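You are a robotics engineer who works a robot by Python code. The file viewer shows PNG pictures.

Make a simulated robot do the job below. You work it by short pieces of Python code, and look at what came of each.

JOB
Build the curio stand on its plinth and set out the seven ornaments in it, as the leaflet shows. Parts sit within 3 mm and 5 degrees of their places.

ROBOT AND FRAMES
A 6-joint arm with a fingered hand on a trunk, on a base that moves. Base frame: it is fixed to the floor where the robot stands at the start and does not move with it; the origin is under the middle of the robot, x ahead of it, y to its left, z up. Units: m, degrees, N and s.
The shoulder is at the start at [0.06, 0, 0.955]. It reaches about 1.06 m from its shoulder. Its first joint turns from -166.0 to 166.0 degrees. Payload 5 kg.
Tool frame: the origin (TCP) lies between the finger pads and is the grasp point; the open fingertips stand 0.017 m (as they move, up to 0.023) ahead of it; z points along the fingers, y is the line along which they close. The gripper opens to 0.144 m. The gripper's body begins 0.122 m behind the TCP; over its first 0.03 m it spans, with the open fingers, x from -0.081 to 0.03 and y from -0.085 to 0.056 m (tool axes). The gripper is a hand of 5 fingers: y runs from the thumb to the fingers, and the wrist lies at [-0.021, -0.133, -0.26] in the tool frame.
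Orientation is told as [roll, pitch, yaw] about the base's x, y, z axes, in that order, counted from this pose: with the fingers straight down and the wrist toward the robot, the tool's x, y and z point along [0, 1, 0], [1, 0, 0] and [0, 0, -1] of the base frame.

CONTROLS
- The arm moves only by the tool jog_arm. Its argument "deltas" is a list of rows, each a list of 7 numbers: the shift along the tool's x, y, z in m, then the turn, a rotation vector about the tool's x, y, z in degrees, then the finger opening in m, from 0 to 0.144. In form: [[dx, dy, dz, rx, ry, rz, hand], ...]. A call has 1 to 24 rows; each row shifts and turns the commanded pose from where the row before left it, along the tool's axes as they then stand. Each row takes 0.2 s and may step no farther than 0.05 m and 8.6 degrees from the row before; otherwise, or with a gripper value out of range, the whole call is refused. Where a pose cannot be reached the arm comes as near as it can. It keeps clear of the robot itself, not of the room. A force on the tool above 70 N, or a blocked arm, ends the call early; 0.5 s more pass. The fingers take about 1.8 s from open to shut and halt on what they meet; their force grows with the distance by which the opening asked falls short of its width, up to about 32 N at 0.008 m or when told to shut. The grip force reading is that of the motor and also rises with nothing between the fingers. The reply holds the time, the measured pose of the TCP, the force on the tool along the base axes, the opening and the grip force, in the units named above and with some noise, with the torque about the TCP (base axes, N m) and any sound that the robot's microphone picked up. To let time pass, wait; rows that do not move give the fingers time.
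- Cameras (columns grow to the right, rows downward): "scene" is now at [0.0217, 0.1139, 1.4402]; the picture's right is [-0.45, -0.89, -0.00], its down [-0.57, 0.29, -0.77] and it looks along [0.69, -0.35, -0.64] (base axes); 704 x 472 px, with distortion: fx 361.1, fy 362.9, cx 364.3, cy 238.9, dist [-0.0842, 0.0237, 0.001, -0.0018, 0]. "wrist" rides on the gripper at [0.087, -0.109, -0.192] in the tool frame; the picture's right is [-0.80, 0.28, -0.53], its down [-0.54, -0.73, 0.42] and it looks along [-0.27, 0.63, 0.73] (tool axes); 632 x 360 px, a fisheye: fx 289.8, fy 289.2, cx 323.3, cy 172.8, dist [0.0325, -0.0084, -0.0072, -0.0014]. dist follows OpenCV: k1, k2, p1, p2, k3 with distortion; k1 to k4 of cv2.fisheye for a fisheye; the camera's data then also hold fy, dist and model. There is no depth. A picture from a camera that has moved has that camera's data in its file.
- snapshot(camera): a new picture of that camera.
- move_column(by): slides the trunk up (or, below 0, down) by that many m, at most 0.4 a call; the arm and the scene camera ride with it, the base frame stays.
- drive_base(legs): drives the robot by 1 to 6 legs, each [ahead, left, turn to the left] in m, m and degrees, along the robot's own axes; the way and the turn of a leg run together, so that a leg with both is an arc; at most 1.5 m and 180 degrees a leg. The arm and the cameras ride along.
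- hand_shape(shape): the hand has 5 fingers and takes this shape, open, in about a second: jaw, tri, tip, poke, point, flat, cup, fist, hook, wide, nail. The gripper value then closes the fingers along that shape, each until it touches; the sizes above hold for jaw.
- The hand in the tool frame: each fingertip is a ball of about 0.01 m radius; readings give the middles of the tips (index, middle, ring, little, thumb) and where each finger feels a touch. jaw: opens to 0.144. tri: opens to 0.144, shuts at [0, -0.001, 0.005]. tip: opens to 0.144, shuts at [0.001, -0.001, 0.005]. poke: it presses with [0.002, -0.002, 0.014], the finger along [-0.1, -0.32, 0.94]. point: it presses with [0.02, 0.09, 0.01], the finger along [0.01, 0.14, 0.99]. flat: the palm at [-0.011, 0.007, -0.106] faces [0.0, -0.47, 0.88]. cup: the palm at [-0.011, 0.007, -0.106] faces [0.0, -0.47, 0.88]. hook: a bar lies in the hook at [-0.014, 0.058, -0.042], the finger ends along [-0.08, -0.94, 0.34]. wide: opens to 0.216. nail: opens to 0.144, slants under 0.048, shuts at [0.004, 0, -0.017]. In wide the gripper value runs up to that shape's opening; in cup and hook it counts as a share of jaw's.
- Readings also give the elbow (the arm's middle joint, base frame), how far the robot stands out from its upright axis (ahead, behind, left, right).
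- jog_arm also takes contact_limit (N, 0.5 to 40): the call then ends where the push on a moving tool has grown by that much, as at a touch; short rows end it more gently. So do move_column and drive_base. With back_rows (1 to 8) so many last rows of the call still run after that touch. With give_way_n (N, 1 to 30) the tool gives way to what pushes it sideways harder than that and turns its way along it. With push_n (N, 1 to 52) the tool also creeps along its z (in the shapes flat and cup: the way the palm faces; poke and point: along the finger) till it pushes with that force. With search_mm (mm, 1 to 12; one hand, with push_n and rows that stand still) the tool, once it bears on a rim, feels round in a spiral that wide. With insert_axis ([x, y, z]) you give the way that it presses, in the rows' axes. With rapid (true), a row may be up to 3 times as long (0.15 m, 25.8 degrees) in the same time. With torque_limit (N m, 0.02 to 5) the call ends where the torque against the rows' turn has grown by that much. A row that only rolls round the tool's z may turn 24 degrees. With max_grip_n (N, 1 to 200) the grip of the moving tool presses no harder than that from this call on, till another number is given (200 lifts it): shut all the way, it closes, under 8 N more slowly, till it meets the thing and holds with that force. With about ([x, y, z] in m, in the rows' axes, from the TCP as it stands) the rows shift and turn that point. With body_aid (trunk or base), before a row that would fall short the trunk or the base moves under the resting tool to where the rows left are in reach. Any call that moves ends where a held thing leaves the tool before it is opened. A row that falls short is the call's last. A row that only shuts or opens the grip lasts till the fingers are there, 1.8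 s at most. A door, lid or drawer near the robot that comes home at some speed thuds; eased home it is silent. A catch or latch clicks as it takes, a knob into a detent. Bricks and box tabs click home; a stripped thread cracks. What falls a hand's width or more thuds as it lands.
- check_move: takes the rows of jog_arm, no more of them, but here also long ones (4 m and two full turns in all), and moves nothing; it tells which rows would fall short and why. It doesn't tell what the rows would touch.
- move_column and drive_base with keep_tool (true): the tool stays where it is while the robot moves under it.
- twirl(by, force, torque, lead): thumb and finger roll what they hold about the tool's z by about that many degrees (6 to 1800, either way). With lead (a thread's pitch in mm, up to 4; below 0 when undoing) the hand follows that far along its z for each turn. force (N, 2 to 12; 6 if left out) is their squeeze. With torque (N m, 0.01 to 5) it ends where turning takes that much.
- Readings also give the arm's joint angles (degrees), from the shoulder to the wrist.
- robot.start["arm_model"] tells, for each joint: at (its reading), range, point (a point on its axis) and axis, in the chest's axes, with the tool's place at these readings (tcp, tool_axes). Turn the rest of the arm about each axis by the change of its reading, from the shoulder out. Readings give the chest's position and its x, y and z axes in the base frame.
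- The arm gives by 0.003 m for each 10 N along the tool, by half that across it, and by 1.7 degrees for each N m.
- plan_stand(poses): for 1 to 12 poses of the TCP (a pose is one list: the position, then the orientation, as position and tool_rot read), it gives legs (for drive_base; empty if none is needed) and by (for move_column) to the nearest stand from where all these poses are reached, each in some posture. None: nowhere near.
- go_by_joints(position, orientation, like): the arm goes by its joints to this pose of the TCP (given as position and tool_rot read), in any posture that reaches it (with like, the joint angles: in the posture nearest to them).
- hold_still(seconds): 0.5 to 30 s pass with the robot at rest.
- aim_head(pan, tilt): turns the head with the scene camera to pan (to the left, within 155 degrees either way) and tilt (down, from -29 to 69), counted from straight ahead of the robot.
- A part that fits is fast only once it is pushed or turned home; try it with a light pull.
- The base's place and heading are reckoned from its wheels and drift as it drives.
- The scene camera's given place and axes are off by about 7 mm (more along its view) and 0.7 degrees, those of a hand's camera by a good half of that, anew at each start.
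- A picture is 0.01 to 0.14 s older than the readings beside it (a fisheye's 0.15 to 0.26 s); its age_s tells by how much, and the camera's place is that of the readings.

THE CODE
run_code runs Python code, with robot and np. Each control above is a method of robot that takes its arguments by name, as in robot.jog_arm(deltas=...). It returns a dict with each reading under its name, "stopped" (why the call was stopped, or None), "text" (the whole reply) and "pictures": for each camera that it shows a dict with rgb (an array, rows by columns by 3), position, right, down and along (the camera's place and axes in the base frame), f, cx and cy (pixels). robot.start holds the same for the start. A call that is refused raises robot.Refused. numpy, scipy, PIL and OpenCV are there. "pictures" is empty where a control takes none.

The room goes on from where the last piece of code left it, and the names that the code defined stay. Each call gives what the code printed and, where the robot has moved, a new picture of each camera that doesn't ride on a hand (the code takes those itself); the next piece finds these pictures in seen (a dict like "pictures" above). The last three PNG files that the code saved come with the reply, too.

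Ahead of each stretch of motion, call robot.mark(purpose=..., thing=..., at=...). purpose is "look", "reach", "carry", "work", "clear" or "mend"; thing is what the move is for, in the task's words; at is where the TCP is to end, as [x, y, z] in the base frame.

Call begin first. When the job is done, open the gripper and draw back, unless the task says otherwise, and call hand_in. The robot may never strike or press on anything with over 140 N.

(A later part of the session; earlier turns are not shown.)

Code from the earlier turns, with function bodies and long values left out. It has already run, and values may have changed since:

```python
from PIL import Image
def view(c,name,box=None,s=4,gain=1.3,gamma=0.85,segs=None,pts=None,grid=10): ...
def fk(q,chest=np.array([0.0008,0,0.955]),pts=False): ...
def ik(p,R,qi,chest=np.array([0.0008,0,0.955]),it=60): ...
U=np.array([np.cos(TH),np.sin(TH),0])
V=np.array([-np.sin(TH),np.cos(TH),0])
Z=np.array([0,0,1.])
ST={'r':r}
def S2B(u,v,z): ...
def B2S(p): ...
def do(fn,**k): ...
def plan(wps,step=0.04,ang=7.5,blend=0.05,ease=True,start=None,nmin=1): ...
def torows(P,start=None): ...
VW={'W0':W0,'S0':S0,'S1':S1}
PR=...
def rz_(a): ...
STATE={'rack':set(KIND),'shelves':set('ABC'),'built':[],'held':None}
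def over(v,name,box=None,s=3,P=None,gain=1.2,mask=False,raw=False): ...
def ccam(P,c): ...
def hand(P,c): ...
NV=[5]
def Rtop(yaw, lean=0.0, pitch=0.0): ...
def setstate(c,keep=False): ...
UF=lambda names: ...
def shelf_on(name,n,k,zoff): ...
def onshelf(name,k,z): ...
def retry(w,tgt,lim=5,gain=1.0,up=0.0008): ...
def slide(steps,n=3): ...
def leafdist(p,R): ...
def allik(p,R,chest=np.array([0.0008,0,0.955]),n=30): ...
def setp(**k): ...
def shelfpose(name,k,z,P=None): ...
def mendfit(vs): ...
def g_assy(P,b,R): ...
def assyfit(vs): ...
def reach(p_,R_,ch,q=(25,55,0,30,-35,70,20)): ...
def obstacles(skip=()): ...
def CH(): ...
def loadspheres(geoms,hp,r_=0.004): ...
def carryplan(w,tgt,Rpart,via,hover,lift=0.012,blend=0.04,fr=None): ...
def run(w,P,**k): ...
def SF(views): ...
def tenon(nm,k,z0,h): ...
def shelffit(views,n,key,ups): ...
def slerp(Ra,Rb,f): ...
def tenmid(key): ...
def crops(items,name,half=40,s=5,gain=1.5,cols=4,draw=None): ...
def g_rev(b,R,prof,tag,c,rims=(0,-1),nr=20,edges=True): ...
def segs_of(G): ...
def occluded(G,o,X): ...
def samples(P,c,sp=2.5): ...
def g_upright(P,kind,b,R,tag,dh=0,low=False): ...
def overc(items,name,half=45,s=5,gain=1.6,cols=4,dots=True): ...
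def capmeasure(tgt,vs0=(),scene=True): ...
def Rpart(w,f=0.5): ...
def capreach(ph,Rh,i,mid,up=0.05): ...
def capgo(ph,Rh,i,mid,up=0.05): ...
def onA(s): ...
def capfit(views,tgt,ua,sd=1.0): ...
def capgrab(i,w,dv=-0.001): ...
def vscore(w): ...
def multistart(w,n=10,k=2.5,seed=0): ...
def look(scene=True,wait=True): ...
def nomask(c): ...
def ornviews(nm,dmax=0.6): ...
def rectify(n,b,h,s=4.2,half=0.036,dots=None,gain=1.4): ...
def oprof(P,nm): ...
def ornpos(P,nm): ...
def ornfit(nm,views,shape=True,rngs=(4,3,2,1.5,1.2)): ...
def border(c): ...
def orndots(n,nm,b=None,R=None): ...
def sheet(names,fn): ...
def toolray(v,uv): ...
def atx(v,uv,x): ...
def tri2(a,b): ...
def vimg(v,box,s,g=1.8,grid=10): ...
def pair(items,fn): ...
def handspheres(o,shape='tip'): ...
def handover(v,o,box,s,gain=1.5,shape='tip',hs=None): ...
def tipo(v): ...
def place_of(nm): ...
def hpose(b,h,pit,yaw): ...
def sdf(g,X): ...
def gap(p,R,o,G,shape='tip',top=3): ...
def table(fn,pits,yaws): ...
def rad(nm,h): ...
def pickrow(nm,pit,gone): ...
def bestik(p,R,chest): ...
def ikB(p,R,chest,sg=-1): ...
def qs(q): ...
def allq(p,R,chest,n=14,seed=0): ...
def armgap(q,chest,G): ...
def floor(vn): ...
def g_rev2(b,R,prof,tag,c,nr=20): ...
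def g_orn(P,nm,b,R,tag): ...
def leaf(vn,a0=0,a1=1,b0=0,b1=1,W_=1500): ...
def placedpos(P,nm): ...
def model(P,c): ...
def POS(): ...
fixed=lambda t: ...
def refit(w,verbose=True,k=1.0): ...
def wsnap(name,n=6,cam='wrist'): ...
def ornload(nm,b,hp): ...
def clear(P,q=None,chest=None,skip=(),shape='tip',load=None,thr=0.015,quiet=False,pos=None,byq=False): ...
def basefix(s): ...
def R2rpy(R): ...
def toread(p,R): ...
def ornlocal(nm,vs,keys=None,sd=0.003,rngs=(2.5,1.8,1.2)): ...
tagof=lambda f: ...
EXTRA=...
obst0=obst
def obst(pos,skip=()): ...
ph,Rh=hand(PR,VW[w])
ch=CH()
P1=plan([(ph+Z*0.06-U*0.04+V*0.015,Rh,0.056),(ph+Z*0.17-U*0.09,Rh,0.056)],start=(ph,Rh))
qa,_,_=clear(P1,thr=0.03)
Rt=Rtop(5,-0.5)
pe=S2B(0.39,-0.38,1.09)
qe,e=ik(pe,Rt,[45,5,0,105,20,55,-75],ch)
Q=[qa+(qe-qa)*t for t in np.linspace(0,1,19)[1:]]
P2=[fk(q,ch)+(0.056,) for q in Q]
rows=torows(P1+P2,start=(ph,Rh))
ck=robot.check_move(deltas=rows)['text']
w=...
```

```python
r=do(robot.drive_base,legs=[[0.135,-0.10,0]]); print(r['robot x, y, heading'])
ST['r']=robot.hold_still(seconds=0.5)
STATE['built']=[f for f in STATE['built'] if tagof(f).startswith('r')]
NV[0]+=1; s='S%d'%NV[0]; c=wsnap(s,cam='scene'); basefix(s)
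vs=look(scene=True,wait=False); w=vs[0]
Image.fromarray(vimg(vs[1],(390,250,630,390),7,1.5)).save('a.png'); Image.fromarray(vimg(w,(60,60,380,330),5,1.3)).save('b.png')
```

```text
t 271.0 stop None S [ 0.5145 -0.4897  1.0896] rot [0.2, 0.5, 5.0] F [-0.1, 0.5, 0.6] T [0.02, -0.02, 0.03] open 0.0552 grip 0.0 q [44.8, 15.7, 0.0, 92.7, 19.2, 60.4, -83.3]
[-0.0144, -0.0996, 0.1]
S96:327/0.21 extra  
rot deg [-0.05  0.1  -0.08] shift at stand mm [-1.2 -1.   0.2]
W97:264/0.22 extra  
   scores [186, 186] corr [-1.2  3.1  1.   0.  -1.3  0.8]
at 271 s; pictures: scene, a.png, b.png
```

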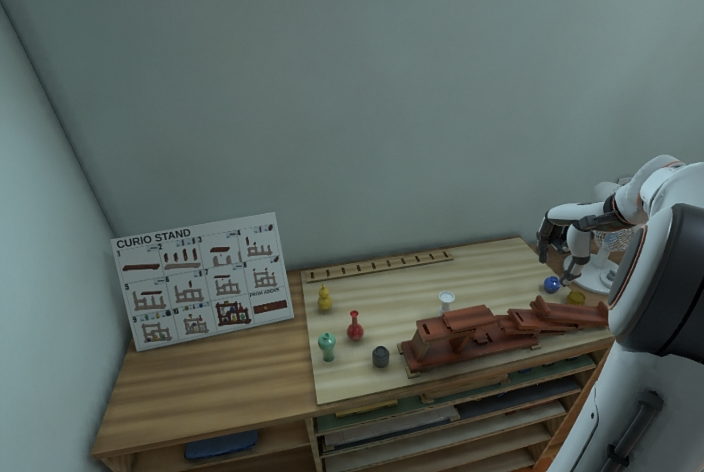

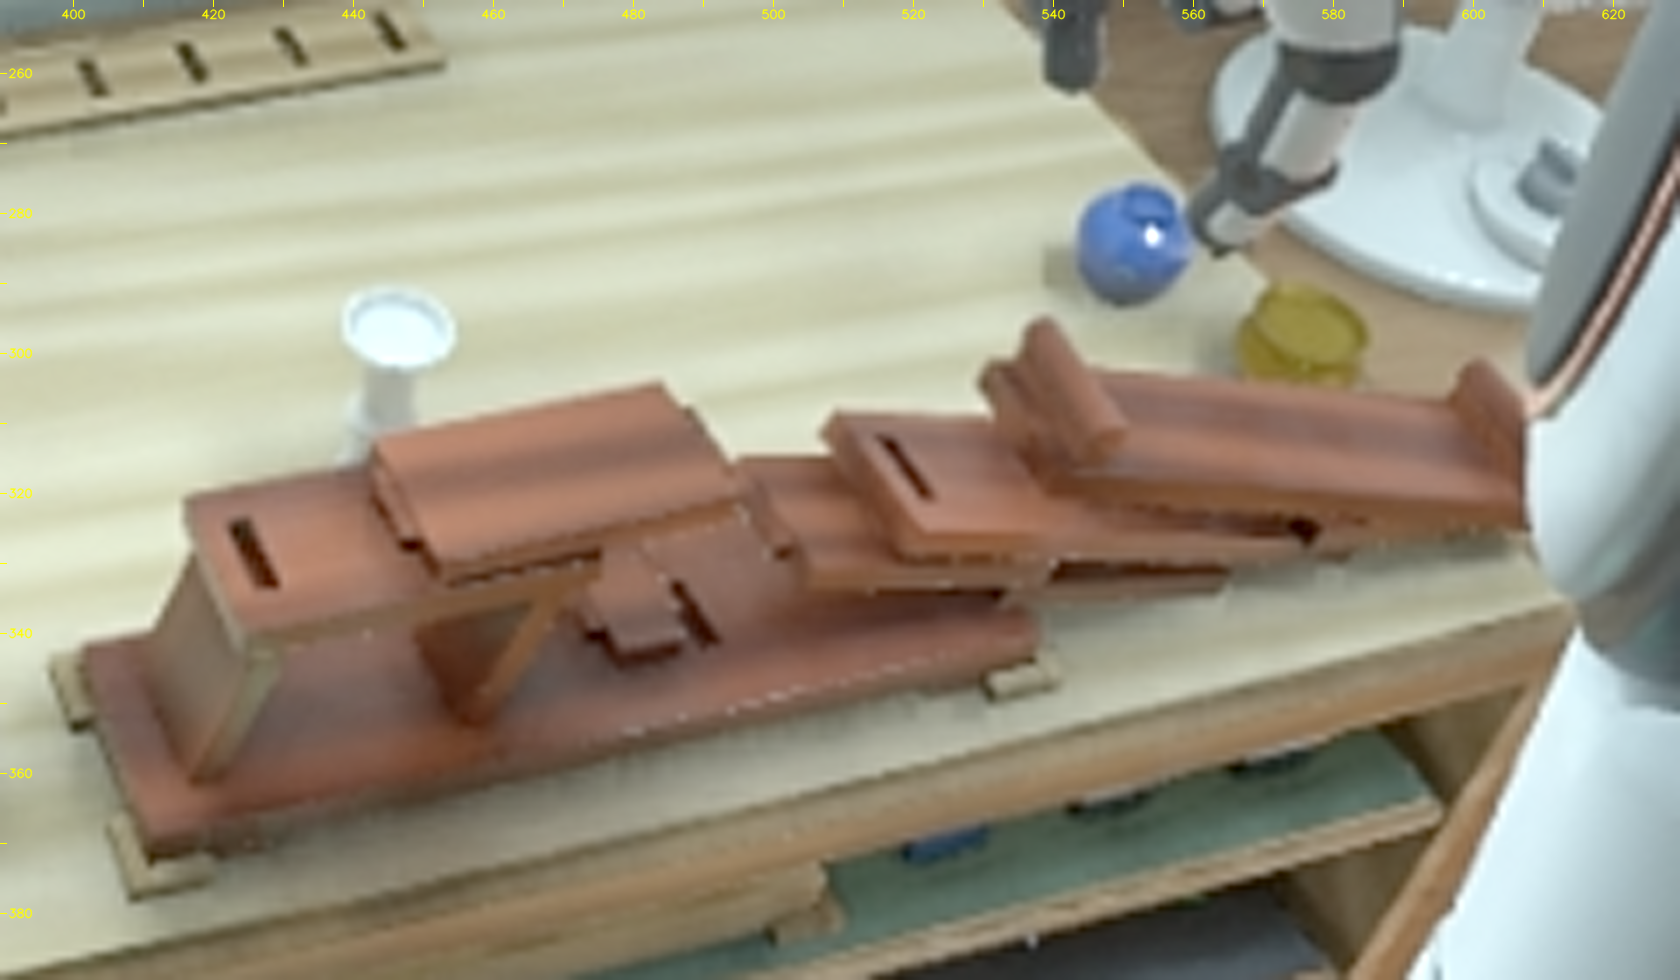

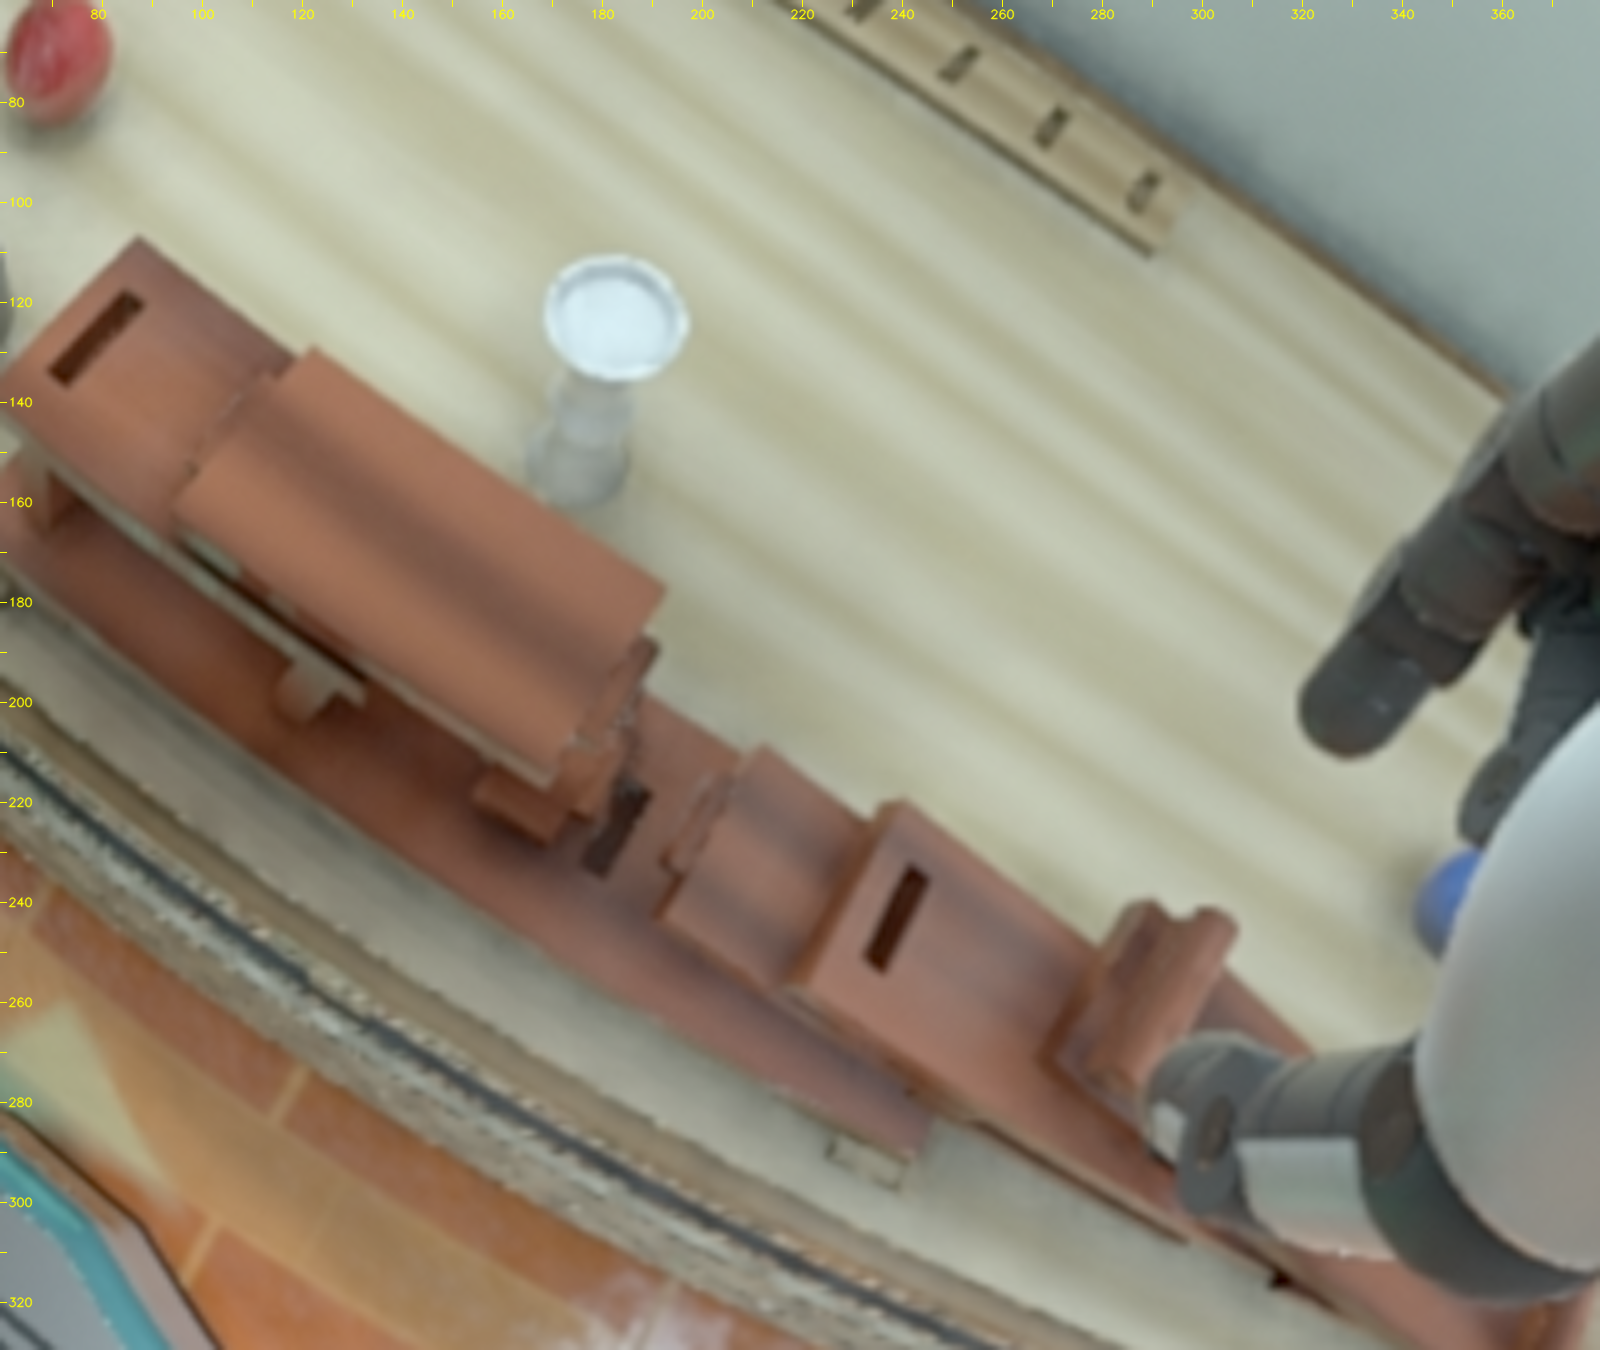

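```python
import inspect
names=[k for k,v in globals().items() if inspect.isfunction(v)]
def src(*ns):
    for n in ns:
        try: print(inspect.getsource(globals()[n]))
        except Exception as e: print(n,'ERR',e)
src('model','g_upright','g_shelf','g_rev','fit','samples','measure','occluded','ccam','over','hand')
```

```text
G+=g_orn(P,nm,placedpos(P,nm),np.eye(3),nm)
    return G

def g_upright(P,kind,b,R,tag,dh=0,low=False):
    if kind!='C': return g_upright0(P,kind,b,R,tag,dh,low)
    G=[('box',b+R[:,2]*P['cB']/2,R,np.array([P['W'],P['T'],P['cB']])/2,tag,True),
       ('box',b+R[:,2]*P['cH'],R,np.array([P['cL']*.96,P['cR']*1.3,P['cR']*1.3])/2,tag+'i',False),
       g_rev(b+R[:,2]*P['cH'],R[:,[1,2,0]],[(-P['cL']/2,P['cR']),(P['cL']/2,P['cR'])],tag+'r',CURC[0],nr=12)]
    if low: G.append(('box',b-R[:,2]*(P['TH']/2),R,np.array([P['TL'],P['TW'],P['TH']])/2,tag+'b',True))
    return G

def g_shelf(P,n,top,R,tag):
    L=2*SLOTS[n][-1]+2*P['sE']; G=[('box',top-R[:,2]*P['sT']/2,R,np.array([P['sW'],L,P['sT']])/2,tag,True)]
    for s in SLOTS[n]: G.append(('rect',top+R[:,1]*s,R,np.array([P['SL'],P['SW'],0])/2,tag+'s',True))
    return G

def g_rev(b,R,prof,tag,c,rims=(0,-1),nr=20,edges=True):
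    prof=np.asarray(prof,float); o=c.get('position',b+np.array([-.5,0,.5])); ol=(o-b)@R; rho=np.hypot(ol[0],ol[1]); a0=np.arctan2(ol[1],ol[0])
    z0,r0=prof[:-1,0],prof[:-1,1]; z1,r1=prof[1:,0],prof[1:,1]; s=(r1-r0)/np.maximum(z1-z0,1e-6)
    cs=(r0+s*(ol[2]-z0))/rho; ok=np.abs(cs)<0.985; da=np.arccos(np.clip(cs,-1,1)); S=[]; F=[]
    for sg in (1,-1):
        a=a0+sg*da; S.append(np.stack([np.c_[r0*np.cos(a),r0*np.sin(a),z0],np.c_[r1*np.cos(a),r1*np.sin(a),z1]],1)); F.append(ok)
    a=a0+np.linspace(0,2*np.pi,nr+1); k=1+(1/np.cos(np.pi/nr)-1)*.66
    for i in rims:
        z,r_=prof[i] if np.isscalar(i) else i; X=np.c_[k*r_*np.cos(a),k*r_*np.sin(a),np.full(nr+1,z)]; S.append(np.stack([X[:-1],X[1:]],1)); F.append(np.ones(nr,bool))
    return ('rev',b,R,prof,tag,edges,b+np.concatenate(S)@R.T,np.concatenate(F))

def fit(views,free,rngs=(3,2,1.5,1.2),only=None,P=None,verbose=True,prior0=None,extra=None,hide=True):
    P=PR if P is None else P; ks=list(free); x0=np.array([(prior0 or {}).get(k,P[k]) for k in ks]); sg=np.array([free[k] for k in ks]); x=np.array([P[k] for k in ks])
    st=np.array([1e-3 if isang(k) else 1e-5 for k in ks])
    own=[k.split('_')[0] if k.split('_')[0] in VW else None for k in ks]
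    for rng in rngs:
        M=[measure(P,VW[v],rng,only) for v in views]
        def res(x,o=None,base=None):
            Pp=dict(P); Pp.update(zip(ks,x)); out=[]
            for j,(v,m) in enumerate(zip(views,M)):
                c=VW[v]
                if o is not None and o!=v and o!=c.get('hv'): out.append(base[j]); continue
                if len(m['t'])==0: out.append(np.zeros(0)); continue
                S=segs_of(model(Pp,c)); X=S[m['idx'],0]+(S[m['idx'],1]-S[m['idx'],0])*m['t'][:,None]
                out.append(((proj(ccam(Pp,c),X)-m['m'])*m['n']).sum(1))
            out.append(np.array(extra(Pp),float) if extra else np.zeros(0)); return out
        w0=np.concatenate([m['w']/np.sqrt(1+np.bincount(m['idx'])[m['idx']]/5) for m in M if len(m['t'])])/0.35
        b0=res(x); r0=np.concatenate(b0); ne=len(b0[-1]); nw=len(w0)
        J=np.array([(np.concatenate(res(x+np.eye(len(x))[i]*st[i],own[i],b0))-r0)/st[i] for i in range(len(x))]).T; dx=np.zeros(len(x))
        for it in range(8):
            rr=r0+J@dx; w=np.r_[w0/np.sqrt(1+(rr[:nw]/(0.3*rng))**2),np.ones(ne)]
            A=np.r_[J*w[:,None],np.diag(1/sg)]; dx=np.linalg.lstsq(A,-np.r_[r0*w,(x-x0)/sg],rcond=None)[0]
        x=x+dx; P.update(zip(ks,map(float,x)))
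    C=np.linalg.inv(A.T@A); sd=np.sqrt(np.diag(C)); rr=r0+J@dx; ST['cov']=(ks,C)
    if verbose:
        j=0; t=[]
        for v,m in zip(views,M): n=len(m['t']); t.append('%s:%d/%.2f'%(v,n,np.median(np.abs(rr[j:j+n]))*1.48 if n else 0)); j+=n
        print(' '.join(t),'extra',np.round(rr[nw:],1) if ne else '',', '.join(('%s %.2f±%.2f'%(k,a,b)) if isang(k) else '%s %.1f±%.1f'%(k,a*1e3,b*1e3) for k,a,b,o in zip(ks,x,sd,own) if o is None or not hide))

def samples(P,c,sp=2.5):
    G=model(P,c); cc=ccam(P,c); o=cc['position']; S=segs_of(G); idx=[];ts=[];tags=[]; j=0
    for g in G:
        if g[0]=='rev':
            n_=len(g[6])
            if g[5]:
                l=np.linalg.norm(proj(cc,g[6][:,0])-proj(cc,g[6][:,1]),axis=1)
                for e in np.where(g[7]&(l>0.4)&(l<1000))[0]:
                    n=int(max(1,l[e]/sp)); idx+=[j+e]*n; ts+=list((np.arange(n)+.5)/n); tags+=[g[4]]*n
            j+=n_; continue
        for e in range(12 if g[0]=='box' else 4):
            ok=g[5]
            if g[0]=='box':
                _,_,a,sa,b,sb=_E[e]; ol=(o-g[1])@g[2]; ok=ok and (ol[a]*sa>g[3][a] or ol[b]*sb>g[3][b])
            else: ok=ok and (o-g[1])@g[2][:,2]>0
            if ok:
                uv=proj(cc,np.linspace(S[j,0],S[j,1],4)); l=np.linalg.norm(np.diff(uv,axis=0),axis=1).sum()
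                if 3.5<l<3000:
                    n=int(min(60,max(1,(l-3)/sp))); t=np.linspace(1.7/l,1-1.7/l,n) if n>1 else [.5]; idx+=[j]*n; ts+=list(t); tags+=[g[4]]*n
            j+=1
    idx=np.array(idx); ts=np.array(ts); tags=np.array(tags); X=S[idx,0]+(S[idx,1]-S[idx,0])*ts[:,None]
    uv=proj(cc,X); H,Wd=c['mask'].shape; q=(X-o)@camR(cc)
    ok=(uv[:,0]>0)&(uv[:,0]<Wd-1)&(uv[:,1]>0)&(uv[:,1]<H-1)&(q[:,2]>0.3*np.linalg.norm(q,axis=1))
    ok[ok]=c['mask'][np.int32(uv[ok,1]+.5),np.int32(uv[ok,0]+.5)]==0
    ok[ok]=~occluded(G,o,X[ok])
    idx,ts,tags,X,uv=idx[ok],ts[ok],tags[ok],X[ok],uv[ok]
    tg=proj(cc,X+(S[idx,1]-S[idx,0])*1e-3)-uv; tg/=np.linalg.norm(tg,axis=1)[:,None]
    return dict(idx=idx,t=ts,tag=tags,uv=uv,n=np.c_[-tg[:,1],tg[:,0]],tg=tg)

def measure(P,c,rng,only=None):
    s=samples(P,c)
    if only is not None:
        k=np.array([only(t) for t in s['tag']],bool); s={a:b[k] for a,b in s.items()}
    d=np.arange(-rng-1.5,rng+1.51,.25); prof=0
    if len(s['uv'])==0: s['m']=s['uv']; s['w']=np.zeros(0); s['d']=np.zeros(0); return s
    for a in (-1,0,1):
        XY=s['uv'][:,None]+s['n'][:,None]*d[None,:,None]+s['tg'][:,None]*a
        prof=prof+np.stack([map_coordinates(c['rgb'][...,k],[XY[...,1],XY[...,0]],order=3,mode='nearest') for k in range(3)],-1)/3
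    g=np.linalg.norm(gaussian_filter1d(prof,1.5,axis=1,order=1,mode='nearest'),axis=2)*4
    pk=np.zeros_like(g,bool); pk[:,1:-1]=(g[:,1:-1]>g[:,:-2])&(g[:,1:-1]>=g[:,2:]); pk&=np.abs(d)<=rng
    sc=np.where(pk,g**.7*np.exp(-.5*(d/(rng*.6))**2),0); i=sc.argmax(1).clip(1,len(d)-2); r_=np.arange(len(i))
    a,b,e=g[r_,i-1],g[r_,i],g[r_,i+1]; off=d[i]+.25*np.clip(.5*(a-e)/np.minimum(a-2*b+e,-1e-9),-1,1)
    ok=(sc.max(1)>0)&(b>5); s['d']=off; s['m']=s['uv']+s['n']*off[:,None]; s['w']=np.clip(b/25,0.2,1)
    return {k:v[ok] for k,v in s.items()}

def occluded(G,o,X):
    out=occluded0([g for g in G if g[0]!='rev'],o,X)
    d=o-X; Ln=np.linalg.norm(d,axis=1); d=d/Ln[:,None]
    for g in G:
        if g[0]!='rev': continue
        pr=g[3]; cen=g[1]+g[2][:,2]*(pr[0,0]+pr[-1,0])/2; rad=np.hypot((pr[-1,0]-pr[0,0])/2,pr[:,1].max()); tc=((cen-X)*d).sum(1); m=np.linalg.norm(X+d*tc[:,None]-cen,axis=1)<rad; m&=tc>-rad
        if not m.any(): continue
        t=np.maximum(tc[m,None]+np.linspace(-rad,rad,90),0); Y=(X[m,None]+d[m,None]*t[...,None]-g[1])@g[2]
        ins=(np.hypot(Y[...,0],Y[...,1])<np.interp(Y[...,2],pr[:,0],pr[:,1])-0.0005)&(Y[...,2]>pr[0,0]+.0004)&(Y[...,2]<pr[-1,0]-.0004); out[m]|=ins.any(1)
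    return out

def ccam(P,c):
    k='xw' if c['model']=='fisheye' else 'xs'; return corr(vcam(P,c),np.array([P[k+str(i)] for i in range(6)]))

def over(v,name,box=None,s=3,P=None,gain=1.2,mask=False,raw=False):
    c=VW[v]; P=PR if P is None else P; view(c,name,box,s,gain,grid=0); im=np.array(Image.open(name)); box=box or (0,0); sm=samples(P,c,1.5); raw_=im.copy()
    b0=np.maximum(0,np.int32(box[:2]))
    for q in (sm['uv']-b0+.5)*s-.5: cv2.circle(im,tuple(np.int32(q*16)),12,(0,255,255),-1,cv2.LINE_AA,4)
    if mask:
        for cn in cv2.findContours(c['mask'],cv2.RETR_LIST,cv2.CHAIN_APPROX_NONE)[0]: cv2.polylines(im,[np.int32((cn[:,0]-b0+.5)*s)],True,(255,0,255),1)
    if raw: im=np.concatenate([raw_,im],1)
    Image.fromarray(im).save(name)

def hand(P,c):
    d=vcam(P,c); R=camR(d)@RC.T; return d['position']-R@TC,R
at 271 s; pictures: none, as the robot has not moved
```

```python
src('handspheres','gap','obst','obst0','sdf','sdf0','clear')
view(VW['S97'],'a.png',None,2,1.3,grid=0)
view(VW['W97'],'b.png',None,2,1.3,grid=0)
```

```text
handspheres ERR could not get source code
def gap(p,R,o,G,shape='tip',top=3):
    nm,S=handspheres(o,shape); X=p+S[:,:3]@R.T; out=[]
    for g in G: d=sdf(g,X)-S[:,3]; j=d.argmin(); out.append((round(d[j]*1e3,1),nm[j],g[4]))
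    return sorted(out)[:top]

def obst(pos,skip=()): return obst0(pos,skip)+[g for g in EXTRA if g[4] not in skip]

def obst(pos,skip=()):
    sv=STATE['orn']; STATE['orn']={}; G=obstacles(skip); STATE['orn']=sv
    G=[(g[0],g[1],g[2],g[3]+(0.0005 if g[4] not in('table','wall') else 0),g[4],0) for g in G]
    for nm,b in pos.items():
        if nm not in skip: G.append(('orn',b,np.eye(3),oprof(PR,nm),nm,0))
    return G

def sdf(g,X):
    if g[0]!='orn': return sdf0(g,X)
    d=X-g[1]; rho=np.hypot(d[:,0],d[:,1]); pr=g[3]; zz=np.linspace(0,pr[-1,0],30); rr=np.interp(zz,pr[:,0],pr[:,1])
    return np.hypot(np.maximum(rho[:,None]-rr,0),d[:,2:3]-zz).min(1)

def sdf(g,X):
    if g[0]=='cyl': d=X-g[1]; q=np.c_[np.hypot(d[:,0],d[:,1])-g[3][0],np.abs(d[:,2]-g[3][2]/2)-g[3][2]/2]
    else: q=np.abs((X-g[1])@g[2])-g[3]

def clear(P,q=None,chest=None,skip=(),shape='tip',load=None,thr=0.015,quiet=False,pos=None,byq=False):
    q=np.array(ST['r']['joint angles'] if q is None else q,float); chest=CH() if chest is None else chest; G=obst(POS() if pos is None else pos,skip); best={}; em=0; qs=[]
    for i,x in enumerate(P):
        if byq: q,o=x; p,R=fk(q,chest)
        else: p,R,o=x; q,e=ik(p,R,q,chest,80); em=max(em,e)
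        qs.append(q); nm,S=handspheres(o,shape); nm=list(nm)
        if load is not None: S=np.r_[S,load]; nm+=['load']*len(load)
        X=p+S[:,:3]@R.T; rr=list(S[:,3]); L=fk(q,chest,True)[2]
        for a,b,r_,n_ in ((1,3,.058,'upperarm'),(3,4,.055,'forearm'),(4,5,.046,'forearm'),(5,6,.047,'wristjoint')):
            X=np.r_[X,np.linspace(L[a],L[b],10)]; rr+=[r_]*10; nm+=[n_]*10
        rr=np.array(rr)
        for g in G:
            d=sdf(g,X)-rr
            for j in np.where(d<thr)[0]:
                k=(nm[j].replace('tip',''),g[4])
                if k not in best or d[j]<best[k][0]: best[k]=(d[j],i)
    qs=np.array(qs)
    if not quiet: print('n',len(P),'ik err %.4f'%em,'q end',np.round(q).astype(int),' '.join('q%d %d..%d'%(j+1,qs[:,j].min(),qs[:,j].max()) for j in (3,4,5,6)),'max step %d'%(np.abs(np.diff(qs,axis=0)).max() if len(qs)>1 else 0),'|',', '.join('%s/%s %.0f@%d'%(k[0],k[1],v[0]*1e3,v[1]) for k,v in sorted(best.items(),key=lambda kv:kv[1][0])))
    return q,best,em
at 271 s; pictures: a.png, b.png
```

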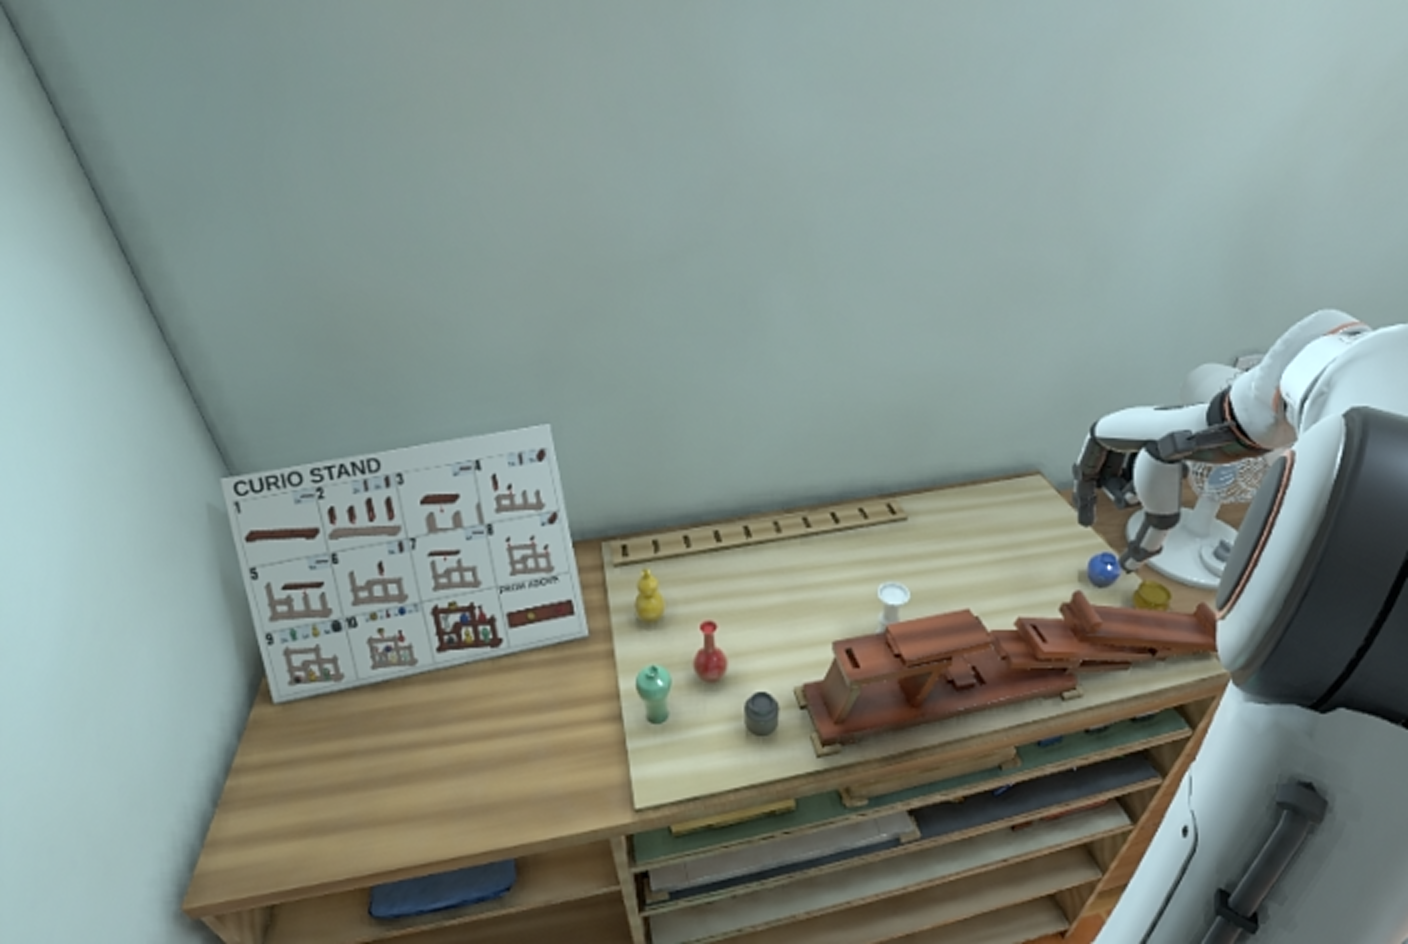

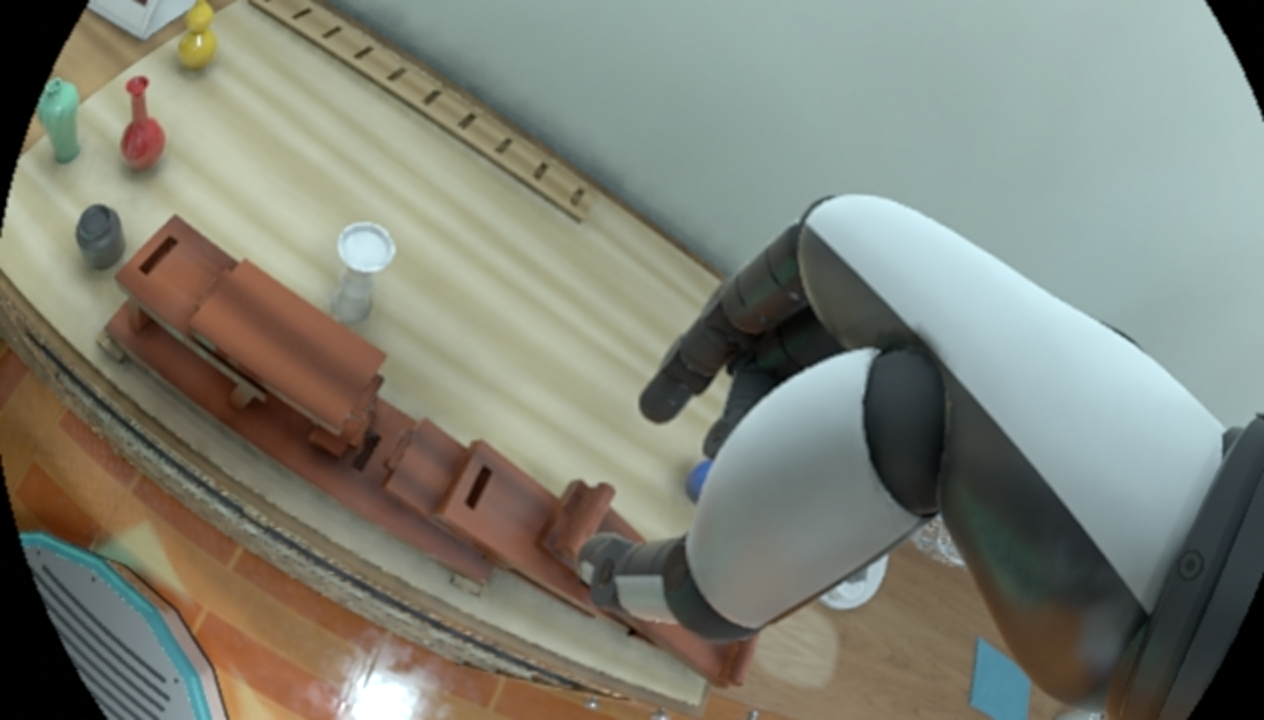

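```python
view(VW['S97'],'a.png',(385,275,625,385),6,1.5,0.7,grid=10)
view(VW['W97'],'b.png',(30,90,400,360),4,1.5,0.7,grid=10)
view(VW['S96'],'c.png',None,2,1.3,grid=0)
for v in ['S94','W94','S95','W95','S96','W97','S97']: print(v,np.round(B2S(ccam(PR,VW[v])['position']),3))
```

```text
S94 [-0.108  0.153  1.603]
W94 [0.496 0.028 1.125]
S95 [-0.109  0.151  1.603]
W95 [ 0.282 -0.29   1.283]
S96 [0.02  0.039 1.604]
W97 [ 0.409 -0.403  1.284]
S97 [0.018 0.039 1.603]
at 271 s; pictures: a.png, b.png, c.png
```

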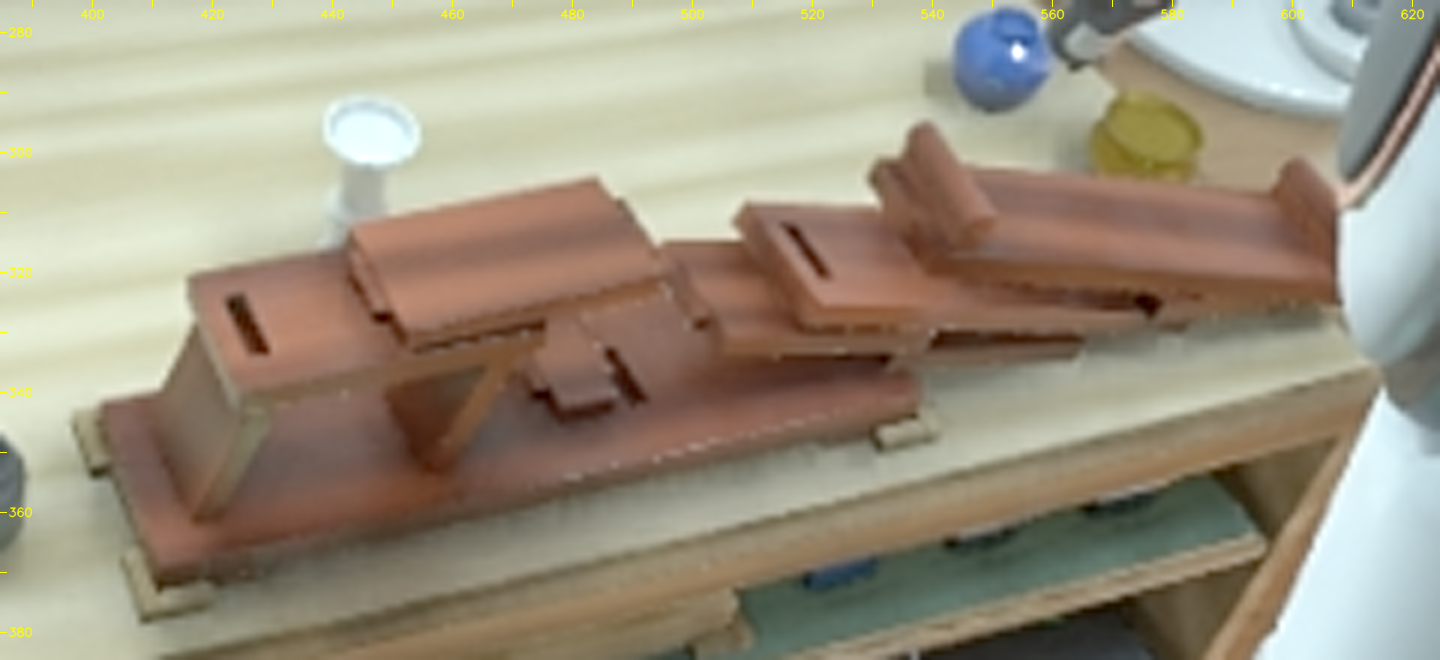

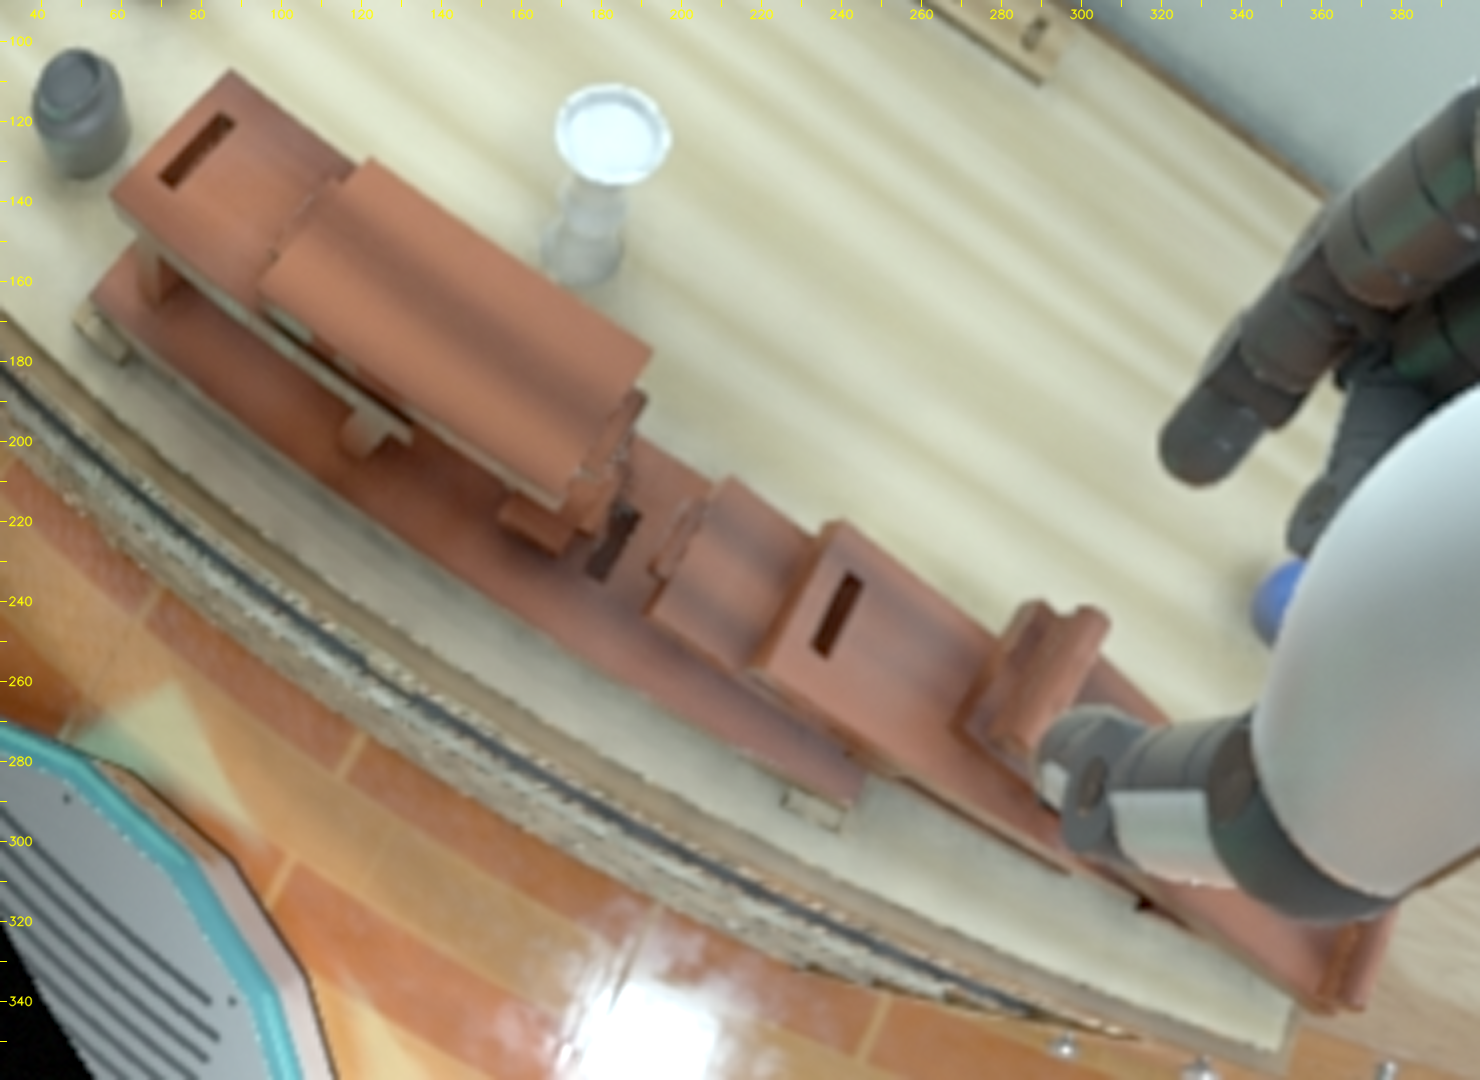

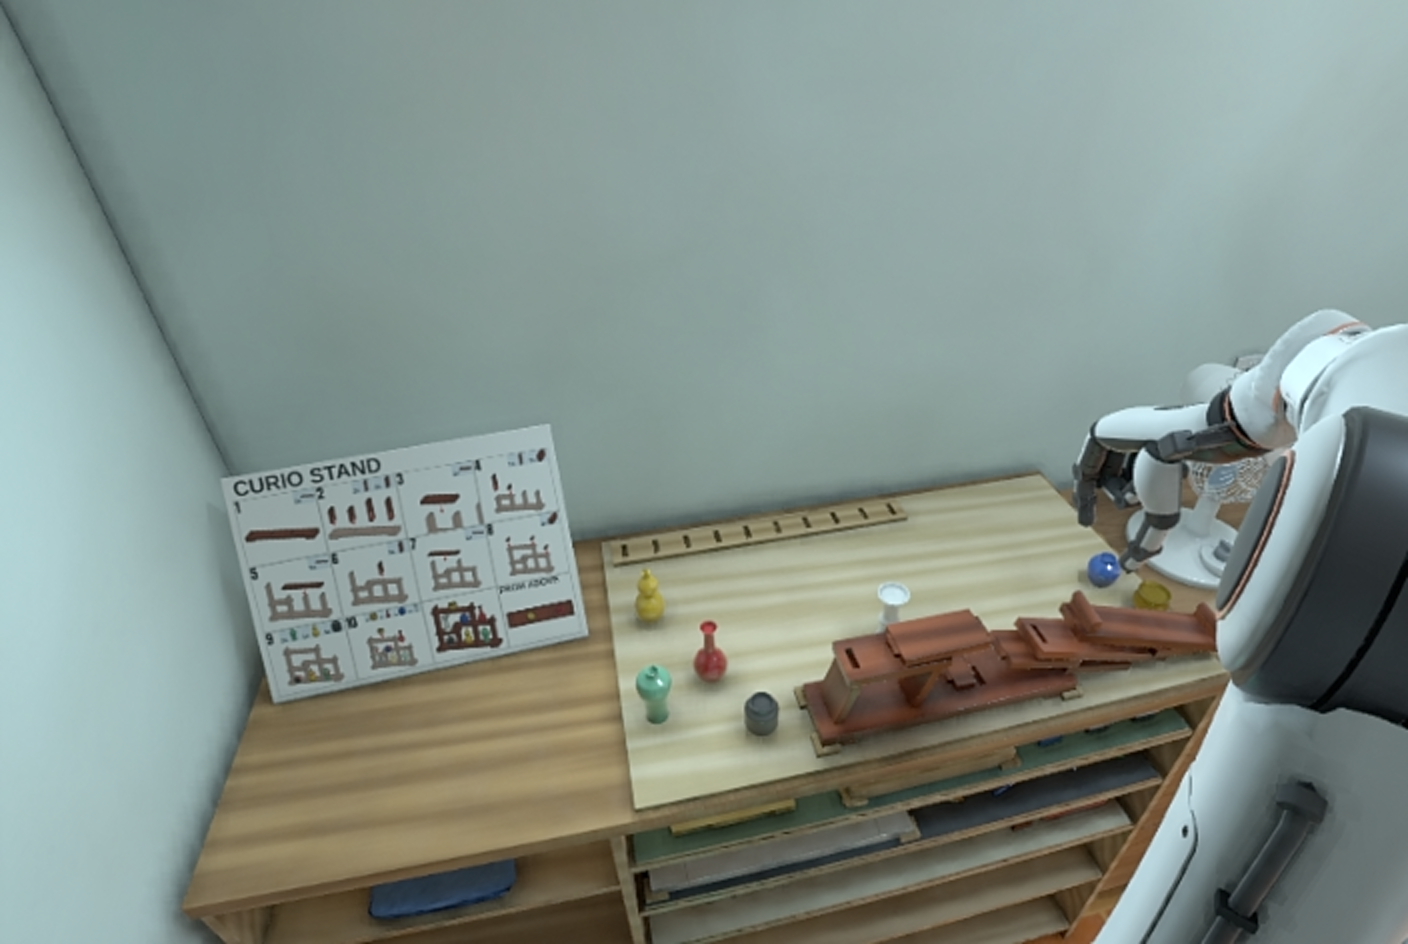

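```python
view(VW['W95'],'a.png',None,2,1.3,grid=20)
view(VW['S95'],'b.png',None,2,1.3,grid=20)
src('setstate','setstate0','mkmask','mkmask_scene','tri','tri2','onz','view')
```

```text
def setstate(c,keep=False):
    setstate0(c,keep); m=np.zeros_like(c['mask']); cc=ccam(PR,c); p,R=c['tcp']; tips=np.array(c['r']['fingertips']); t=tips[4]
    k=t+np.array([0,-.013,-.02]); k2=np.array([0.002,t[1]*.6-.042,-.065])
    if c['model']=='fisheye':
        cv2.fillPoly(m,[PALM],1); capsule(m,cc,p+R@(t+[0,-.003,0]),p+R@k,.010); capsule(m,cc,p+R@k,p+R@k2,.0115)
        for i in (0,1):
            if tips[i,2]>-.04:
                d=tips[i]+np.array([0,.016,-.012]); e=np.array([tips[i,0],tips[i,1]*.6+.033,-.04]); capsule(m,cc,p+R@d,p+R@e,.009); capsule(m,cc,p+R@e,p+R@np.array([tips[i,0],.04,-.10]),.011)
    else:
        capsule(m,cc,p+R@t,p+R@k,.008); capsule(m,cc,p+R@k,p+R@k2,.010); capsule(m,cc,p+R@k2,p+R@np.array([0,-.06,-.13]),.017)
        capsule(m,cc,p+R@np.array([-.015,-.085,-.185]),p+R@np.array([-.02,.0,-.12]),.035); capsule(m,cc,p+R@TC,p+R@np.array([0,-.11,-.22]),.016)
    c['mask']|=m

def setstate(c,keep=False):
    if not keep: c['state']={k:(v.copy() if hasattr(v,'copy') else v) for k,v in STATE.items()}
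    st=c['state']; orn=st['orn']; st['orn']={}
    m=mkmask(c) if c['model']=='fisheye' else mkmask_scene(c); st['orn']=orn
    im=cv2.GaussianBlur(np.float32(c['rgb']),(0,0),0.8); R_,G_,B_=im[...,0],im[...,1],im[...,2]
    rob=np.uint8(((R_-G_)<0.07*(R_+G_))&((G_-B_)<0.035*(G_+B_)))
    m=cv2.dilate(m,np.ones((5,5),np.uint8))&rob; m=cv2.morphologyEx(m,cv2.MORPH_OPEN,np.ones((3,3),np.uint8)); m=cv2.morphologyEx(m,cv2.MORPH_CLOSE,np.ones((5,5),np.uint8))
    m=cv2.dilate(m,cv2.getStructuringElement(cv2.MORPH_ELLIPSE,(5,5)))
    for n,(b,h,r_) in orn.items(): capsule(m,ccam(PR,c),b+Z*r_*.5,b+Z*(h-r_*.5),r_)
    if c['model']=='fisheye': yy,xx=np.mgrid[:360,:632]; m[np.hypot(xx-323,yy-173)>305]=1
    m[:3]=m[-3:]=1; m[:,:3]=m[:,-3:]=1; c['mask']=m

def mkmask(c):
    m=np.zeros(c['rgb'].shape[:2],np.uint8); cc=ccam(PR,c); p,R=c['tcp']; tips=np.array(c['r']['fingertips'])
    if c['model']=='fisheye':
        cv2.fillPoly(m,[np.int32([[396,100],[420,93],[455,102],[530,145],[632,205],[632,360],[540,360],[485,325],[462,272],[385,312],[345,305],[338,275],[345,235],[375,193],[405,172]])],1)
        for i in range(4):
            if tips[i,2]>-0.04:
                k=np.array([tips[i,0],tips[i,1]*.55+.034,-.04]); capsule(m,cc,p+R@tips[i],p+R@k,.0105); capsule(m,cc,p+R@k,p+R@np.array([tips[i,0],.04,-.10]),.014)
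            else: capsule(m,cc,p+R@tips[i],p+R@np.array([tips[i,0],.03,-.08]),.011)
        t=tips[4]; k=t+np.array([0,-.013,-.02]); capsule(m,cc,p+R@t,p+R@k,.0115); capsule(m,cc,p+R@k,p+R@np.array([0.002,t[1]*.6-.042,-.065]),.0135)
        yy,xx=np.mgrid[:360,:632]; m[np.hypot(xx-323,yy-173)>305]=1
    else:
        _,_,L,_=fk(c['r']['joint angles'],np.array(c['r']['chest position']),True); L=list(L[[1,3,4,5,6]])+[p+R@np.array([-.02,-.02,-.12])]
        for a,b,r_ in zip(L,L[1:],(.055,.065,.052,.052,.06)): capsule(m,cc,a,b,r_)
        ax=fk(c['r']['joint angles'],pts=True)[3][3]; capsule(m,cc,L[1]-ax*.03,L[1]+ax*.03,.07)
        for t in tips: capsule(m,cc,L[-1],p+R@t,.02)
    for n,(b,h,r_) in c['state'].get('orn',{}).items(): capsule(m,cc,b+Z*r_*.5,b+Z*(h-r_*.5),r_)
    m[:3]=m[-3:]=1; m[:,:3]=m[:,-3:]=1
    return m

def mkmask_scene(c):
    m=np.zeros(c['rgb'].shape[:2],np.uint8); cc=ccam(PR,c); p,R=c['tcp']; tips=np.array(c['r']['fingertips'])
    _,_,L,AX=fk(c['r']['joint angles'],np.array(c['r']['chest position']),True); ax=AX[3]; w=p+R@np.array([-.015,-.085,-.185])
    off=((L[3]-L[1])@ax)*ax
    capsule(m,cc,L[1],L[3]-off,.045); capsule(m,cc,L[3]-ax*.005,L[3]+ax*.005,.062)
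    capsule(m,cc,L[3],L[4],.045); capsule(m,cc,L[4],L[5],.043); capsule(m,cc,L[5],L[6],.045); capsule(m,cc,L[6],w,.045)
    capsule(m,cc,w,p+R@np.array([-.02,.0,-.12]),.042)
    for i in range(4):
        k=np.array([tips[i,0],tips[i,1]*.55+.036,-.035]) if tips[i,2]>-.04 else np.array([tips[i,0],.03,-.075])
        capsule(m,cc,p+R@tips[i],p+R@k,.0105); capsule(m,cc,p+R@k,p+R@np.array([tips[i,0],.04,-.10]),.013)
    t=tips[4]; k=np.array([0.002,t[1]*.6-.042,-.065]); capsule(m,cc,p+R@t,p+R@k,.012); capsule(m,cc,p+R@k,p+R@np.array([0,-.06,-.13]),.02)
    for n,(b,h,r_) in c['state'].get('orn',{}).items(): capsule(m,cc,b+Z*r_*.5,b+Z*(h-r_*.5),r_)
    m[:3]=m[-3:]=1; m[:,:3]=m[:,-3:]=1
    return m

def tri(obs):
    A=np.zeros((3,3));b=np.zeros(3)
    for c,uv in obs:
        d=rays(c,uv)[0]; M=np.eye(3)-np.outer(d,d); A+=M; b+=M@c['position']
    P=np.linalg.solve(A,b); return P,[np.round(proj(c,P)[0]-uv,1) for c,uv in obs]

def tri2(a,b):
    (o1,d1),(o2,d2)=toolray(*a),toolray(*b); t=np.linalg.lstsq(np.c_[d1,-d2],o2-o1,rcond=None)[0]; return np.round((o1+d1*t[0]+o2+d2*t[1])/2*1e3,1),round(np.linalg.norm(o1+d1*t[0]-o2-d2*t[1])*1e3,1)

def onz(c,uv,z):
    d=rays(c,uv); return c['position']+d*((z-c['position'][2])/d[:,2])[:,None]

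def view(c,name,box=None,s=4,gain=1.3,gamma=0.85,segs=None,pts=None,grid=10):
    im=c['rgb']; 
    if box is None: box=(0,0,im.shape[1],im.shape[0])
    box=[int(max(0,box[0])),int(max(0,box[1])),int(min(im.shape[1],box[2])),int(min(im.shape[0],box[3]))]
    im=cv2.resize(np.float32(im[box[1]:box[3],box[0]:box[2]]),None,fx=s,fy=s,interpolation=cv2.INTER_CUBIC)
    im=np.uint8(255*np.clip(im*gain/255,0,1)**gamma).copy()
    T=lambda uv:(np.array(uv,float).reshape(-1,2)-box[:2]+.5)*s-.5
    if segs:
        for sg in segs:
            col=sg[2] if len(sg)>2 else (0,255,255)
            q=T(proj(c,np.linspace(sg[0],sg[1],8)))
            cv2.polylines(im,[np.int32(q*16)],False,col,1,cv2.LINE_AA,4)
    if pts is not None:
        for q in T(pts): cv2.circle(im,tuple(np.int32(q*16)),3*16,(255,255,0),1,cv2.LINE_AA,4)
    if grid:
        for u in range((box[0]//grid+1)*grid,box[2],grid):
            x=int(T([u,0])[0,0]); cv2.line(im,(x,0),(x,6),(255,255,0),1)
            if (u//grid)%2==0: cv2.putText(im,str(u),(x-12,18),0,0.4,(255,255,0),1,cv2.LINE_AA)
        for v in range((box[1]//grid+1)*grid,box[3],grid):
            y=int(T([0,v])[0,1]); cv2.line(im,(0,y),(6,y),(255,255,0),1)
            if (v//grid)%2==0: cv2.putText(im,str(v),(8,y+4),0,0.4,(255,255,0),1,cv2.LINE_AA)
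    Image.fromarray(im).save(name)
at 271 s; pictures: a.png, b.png
```

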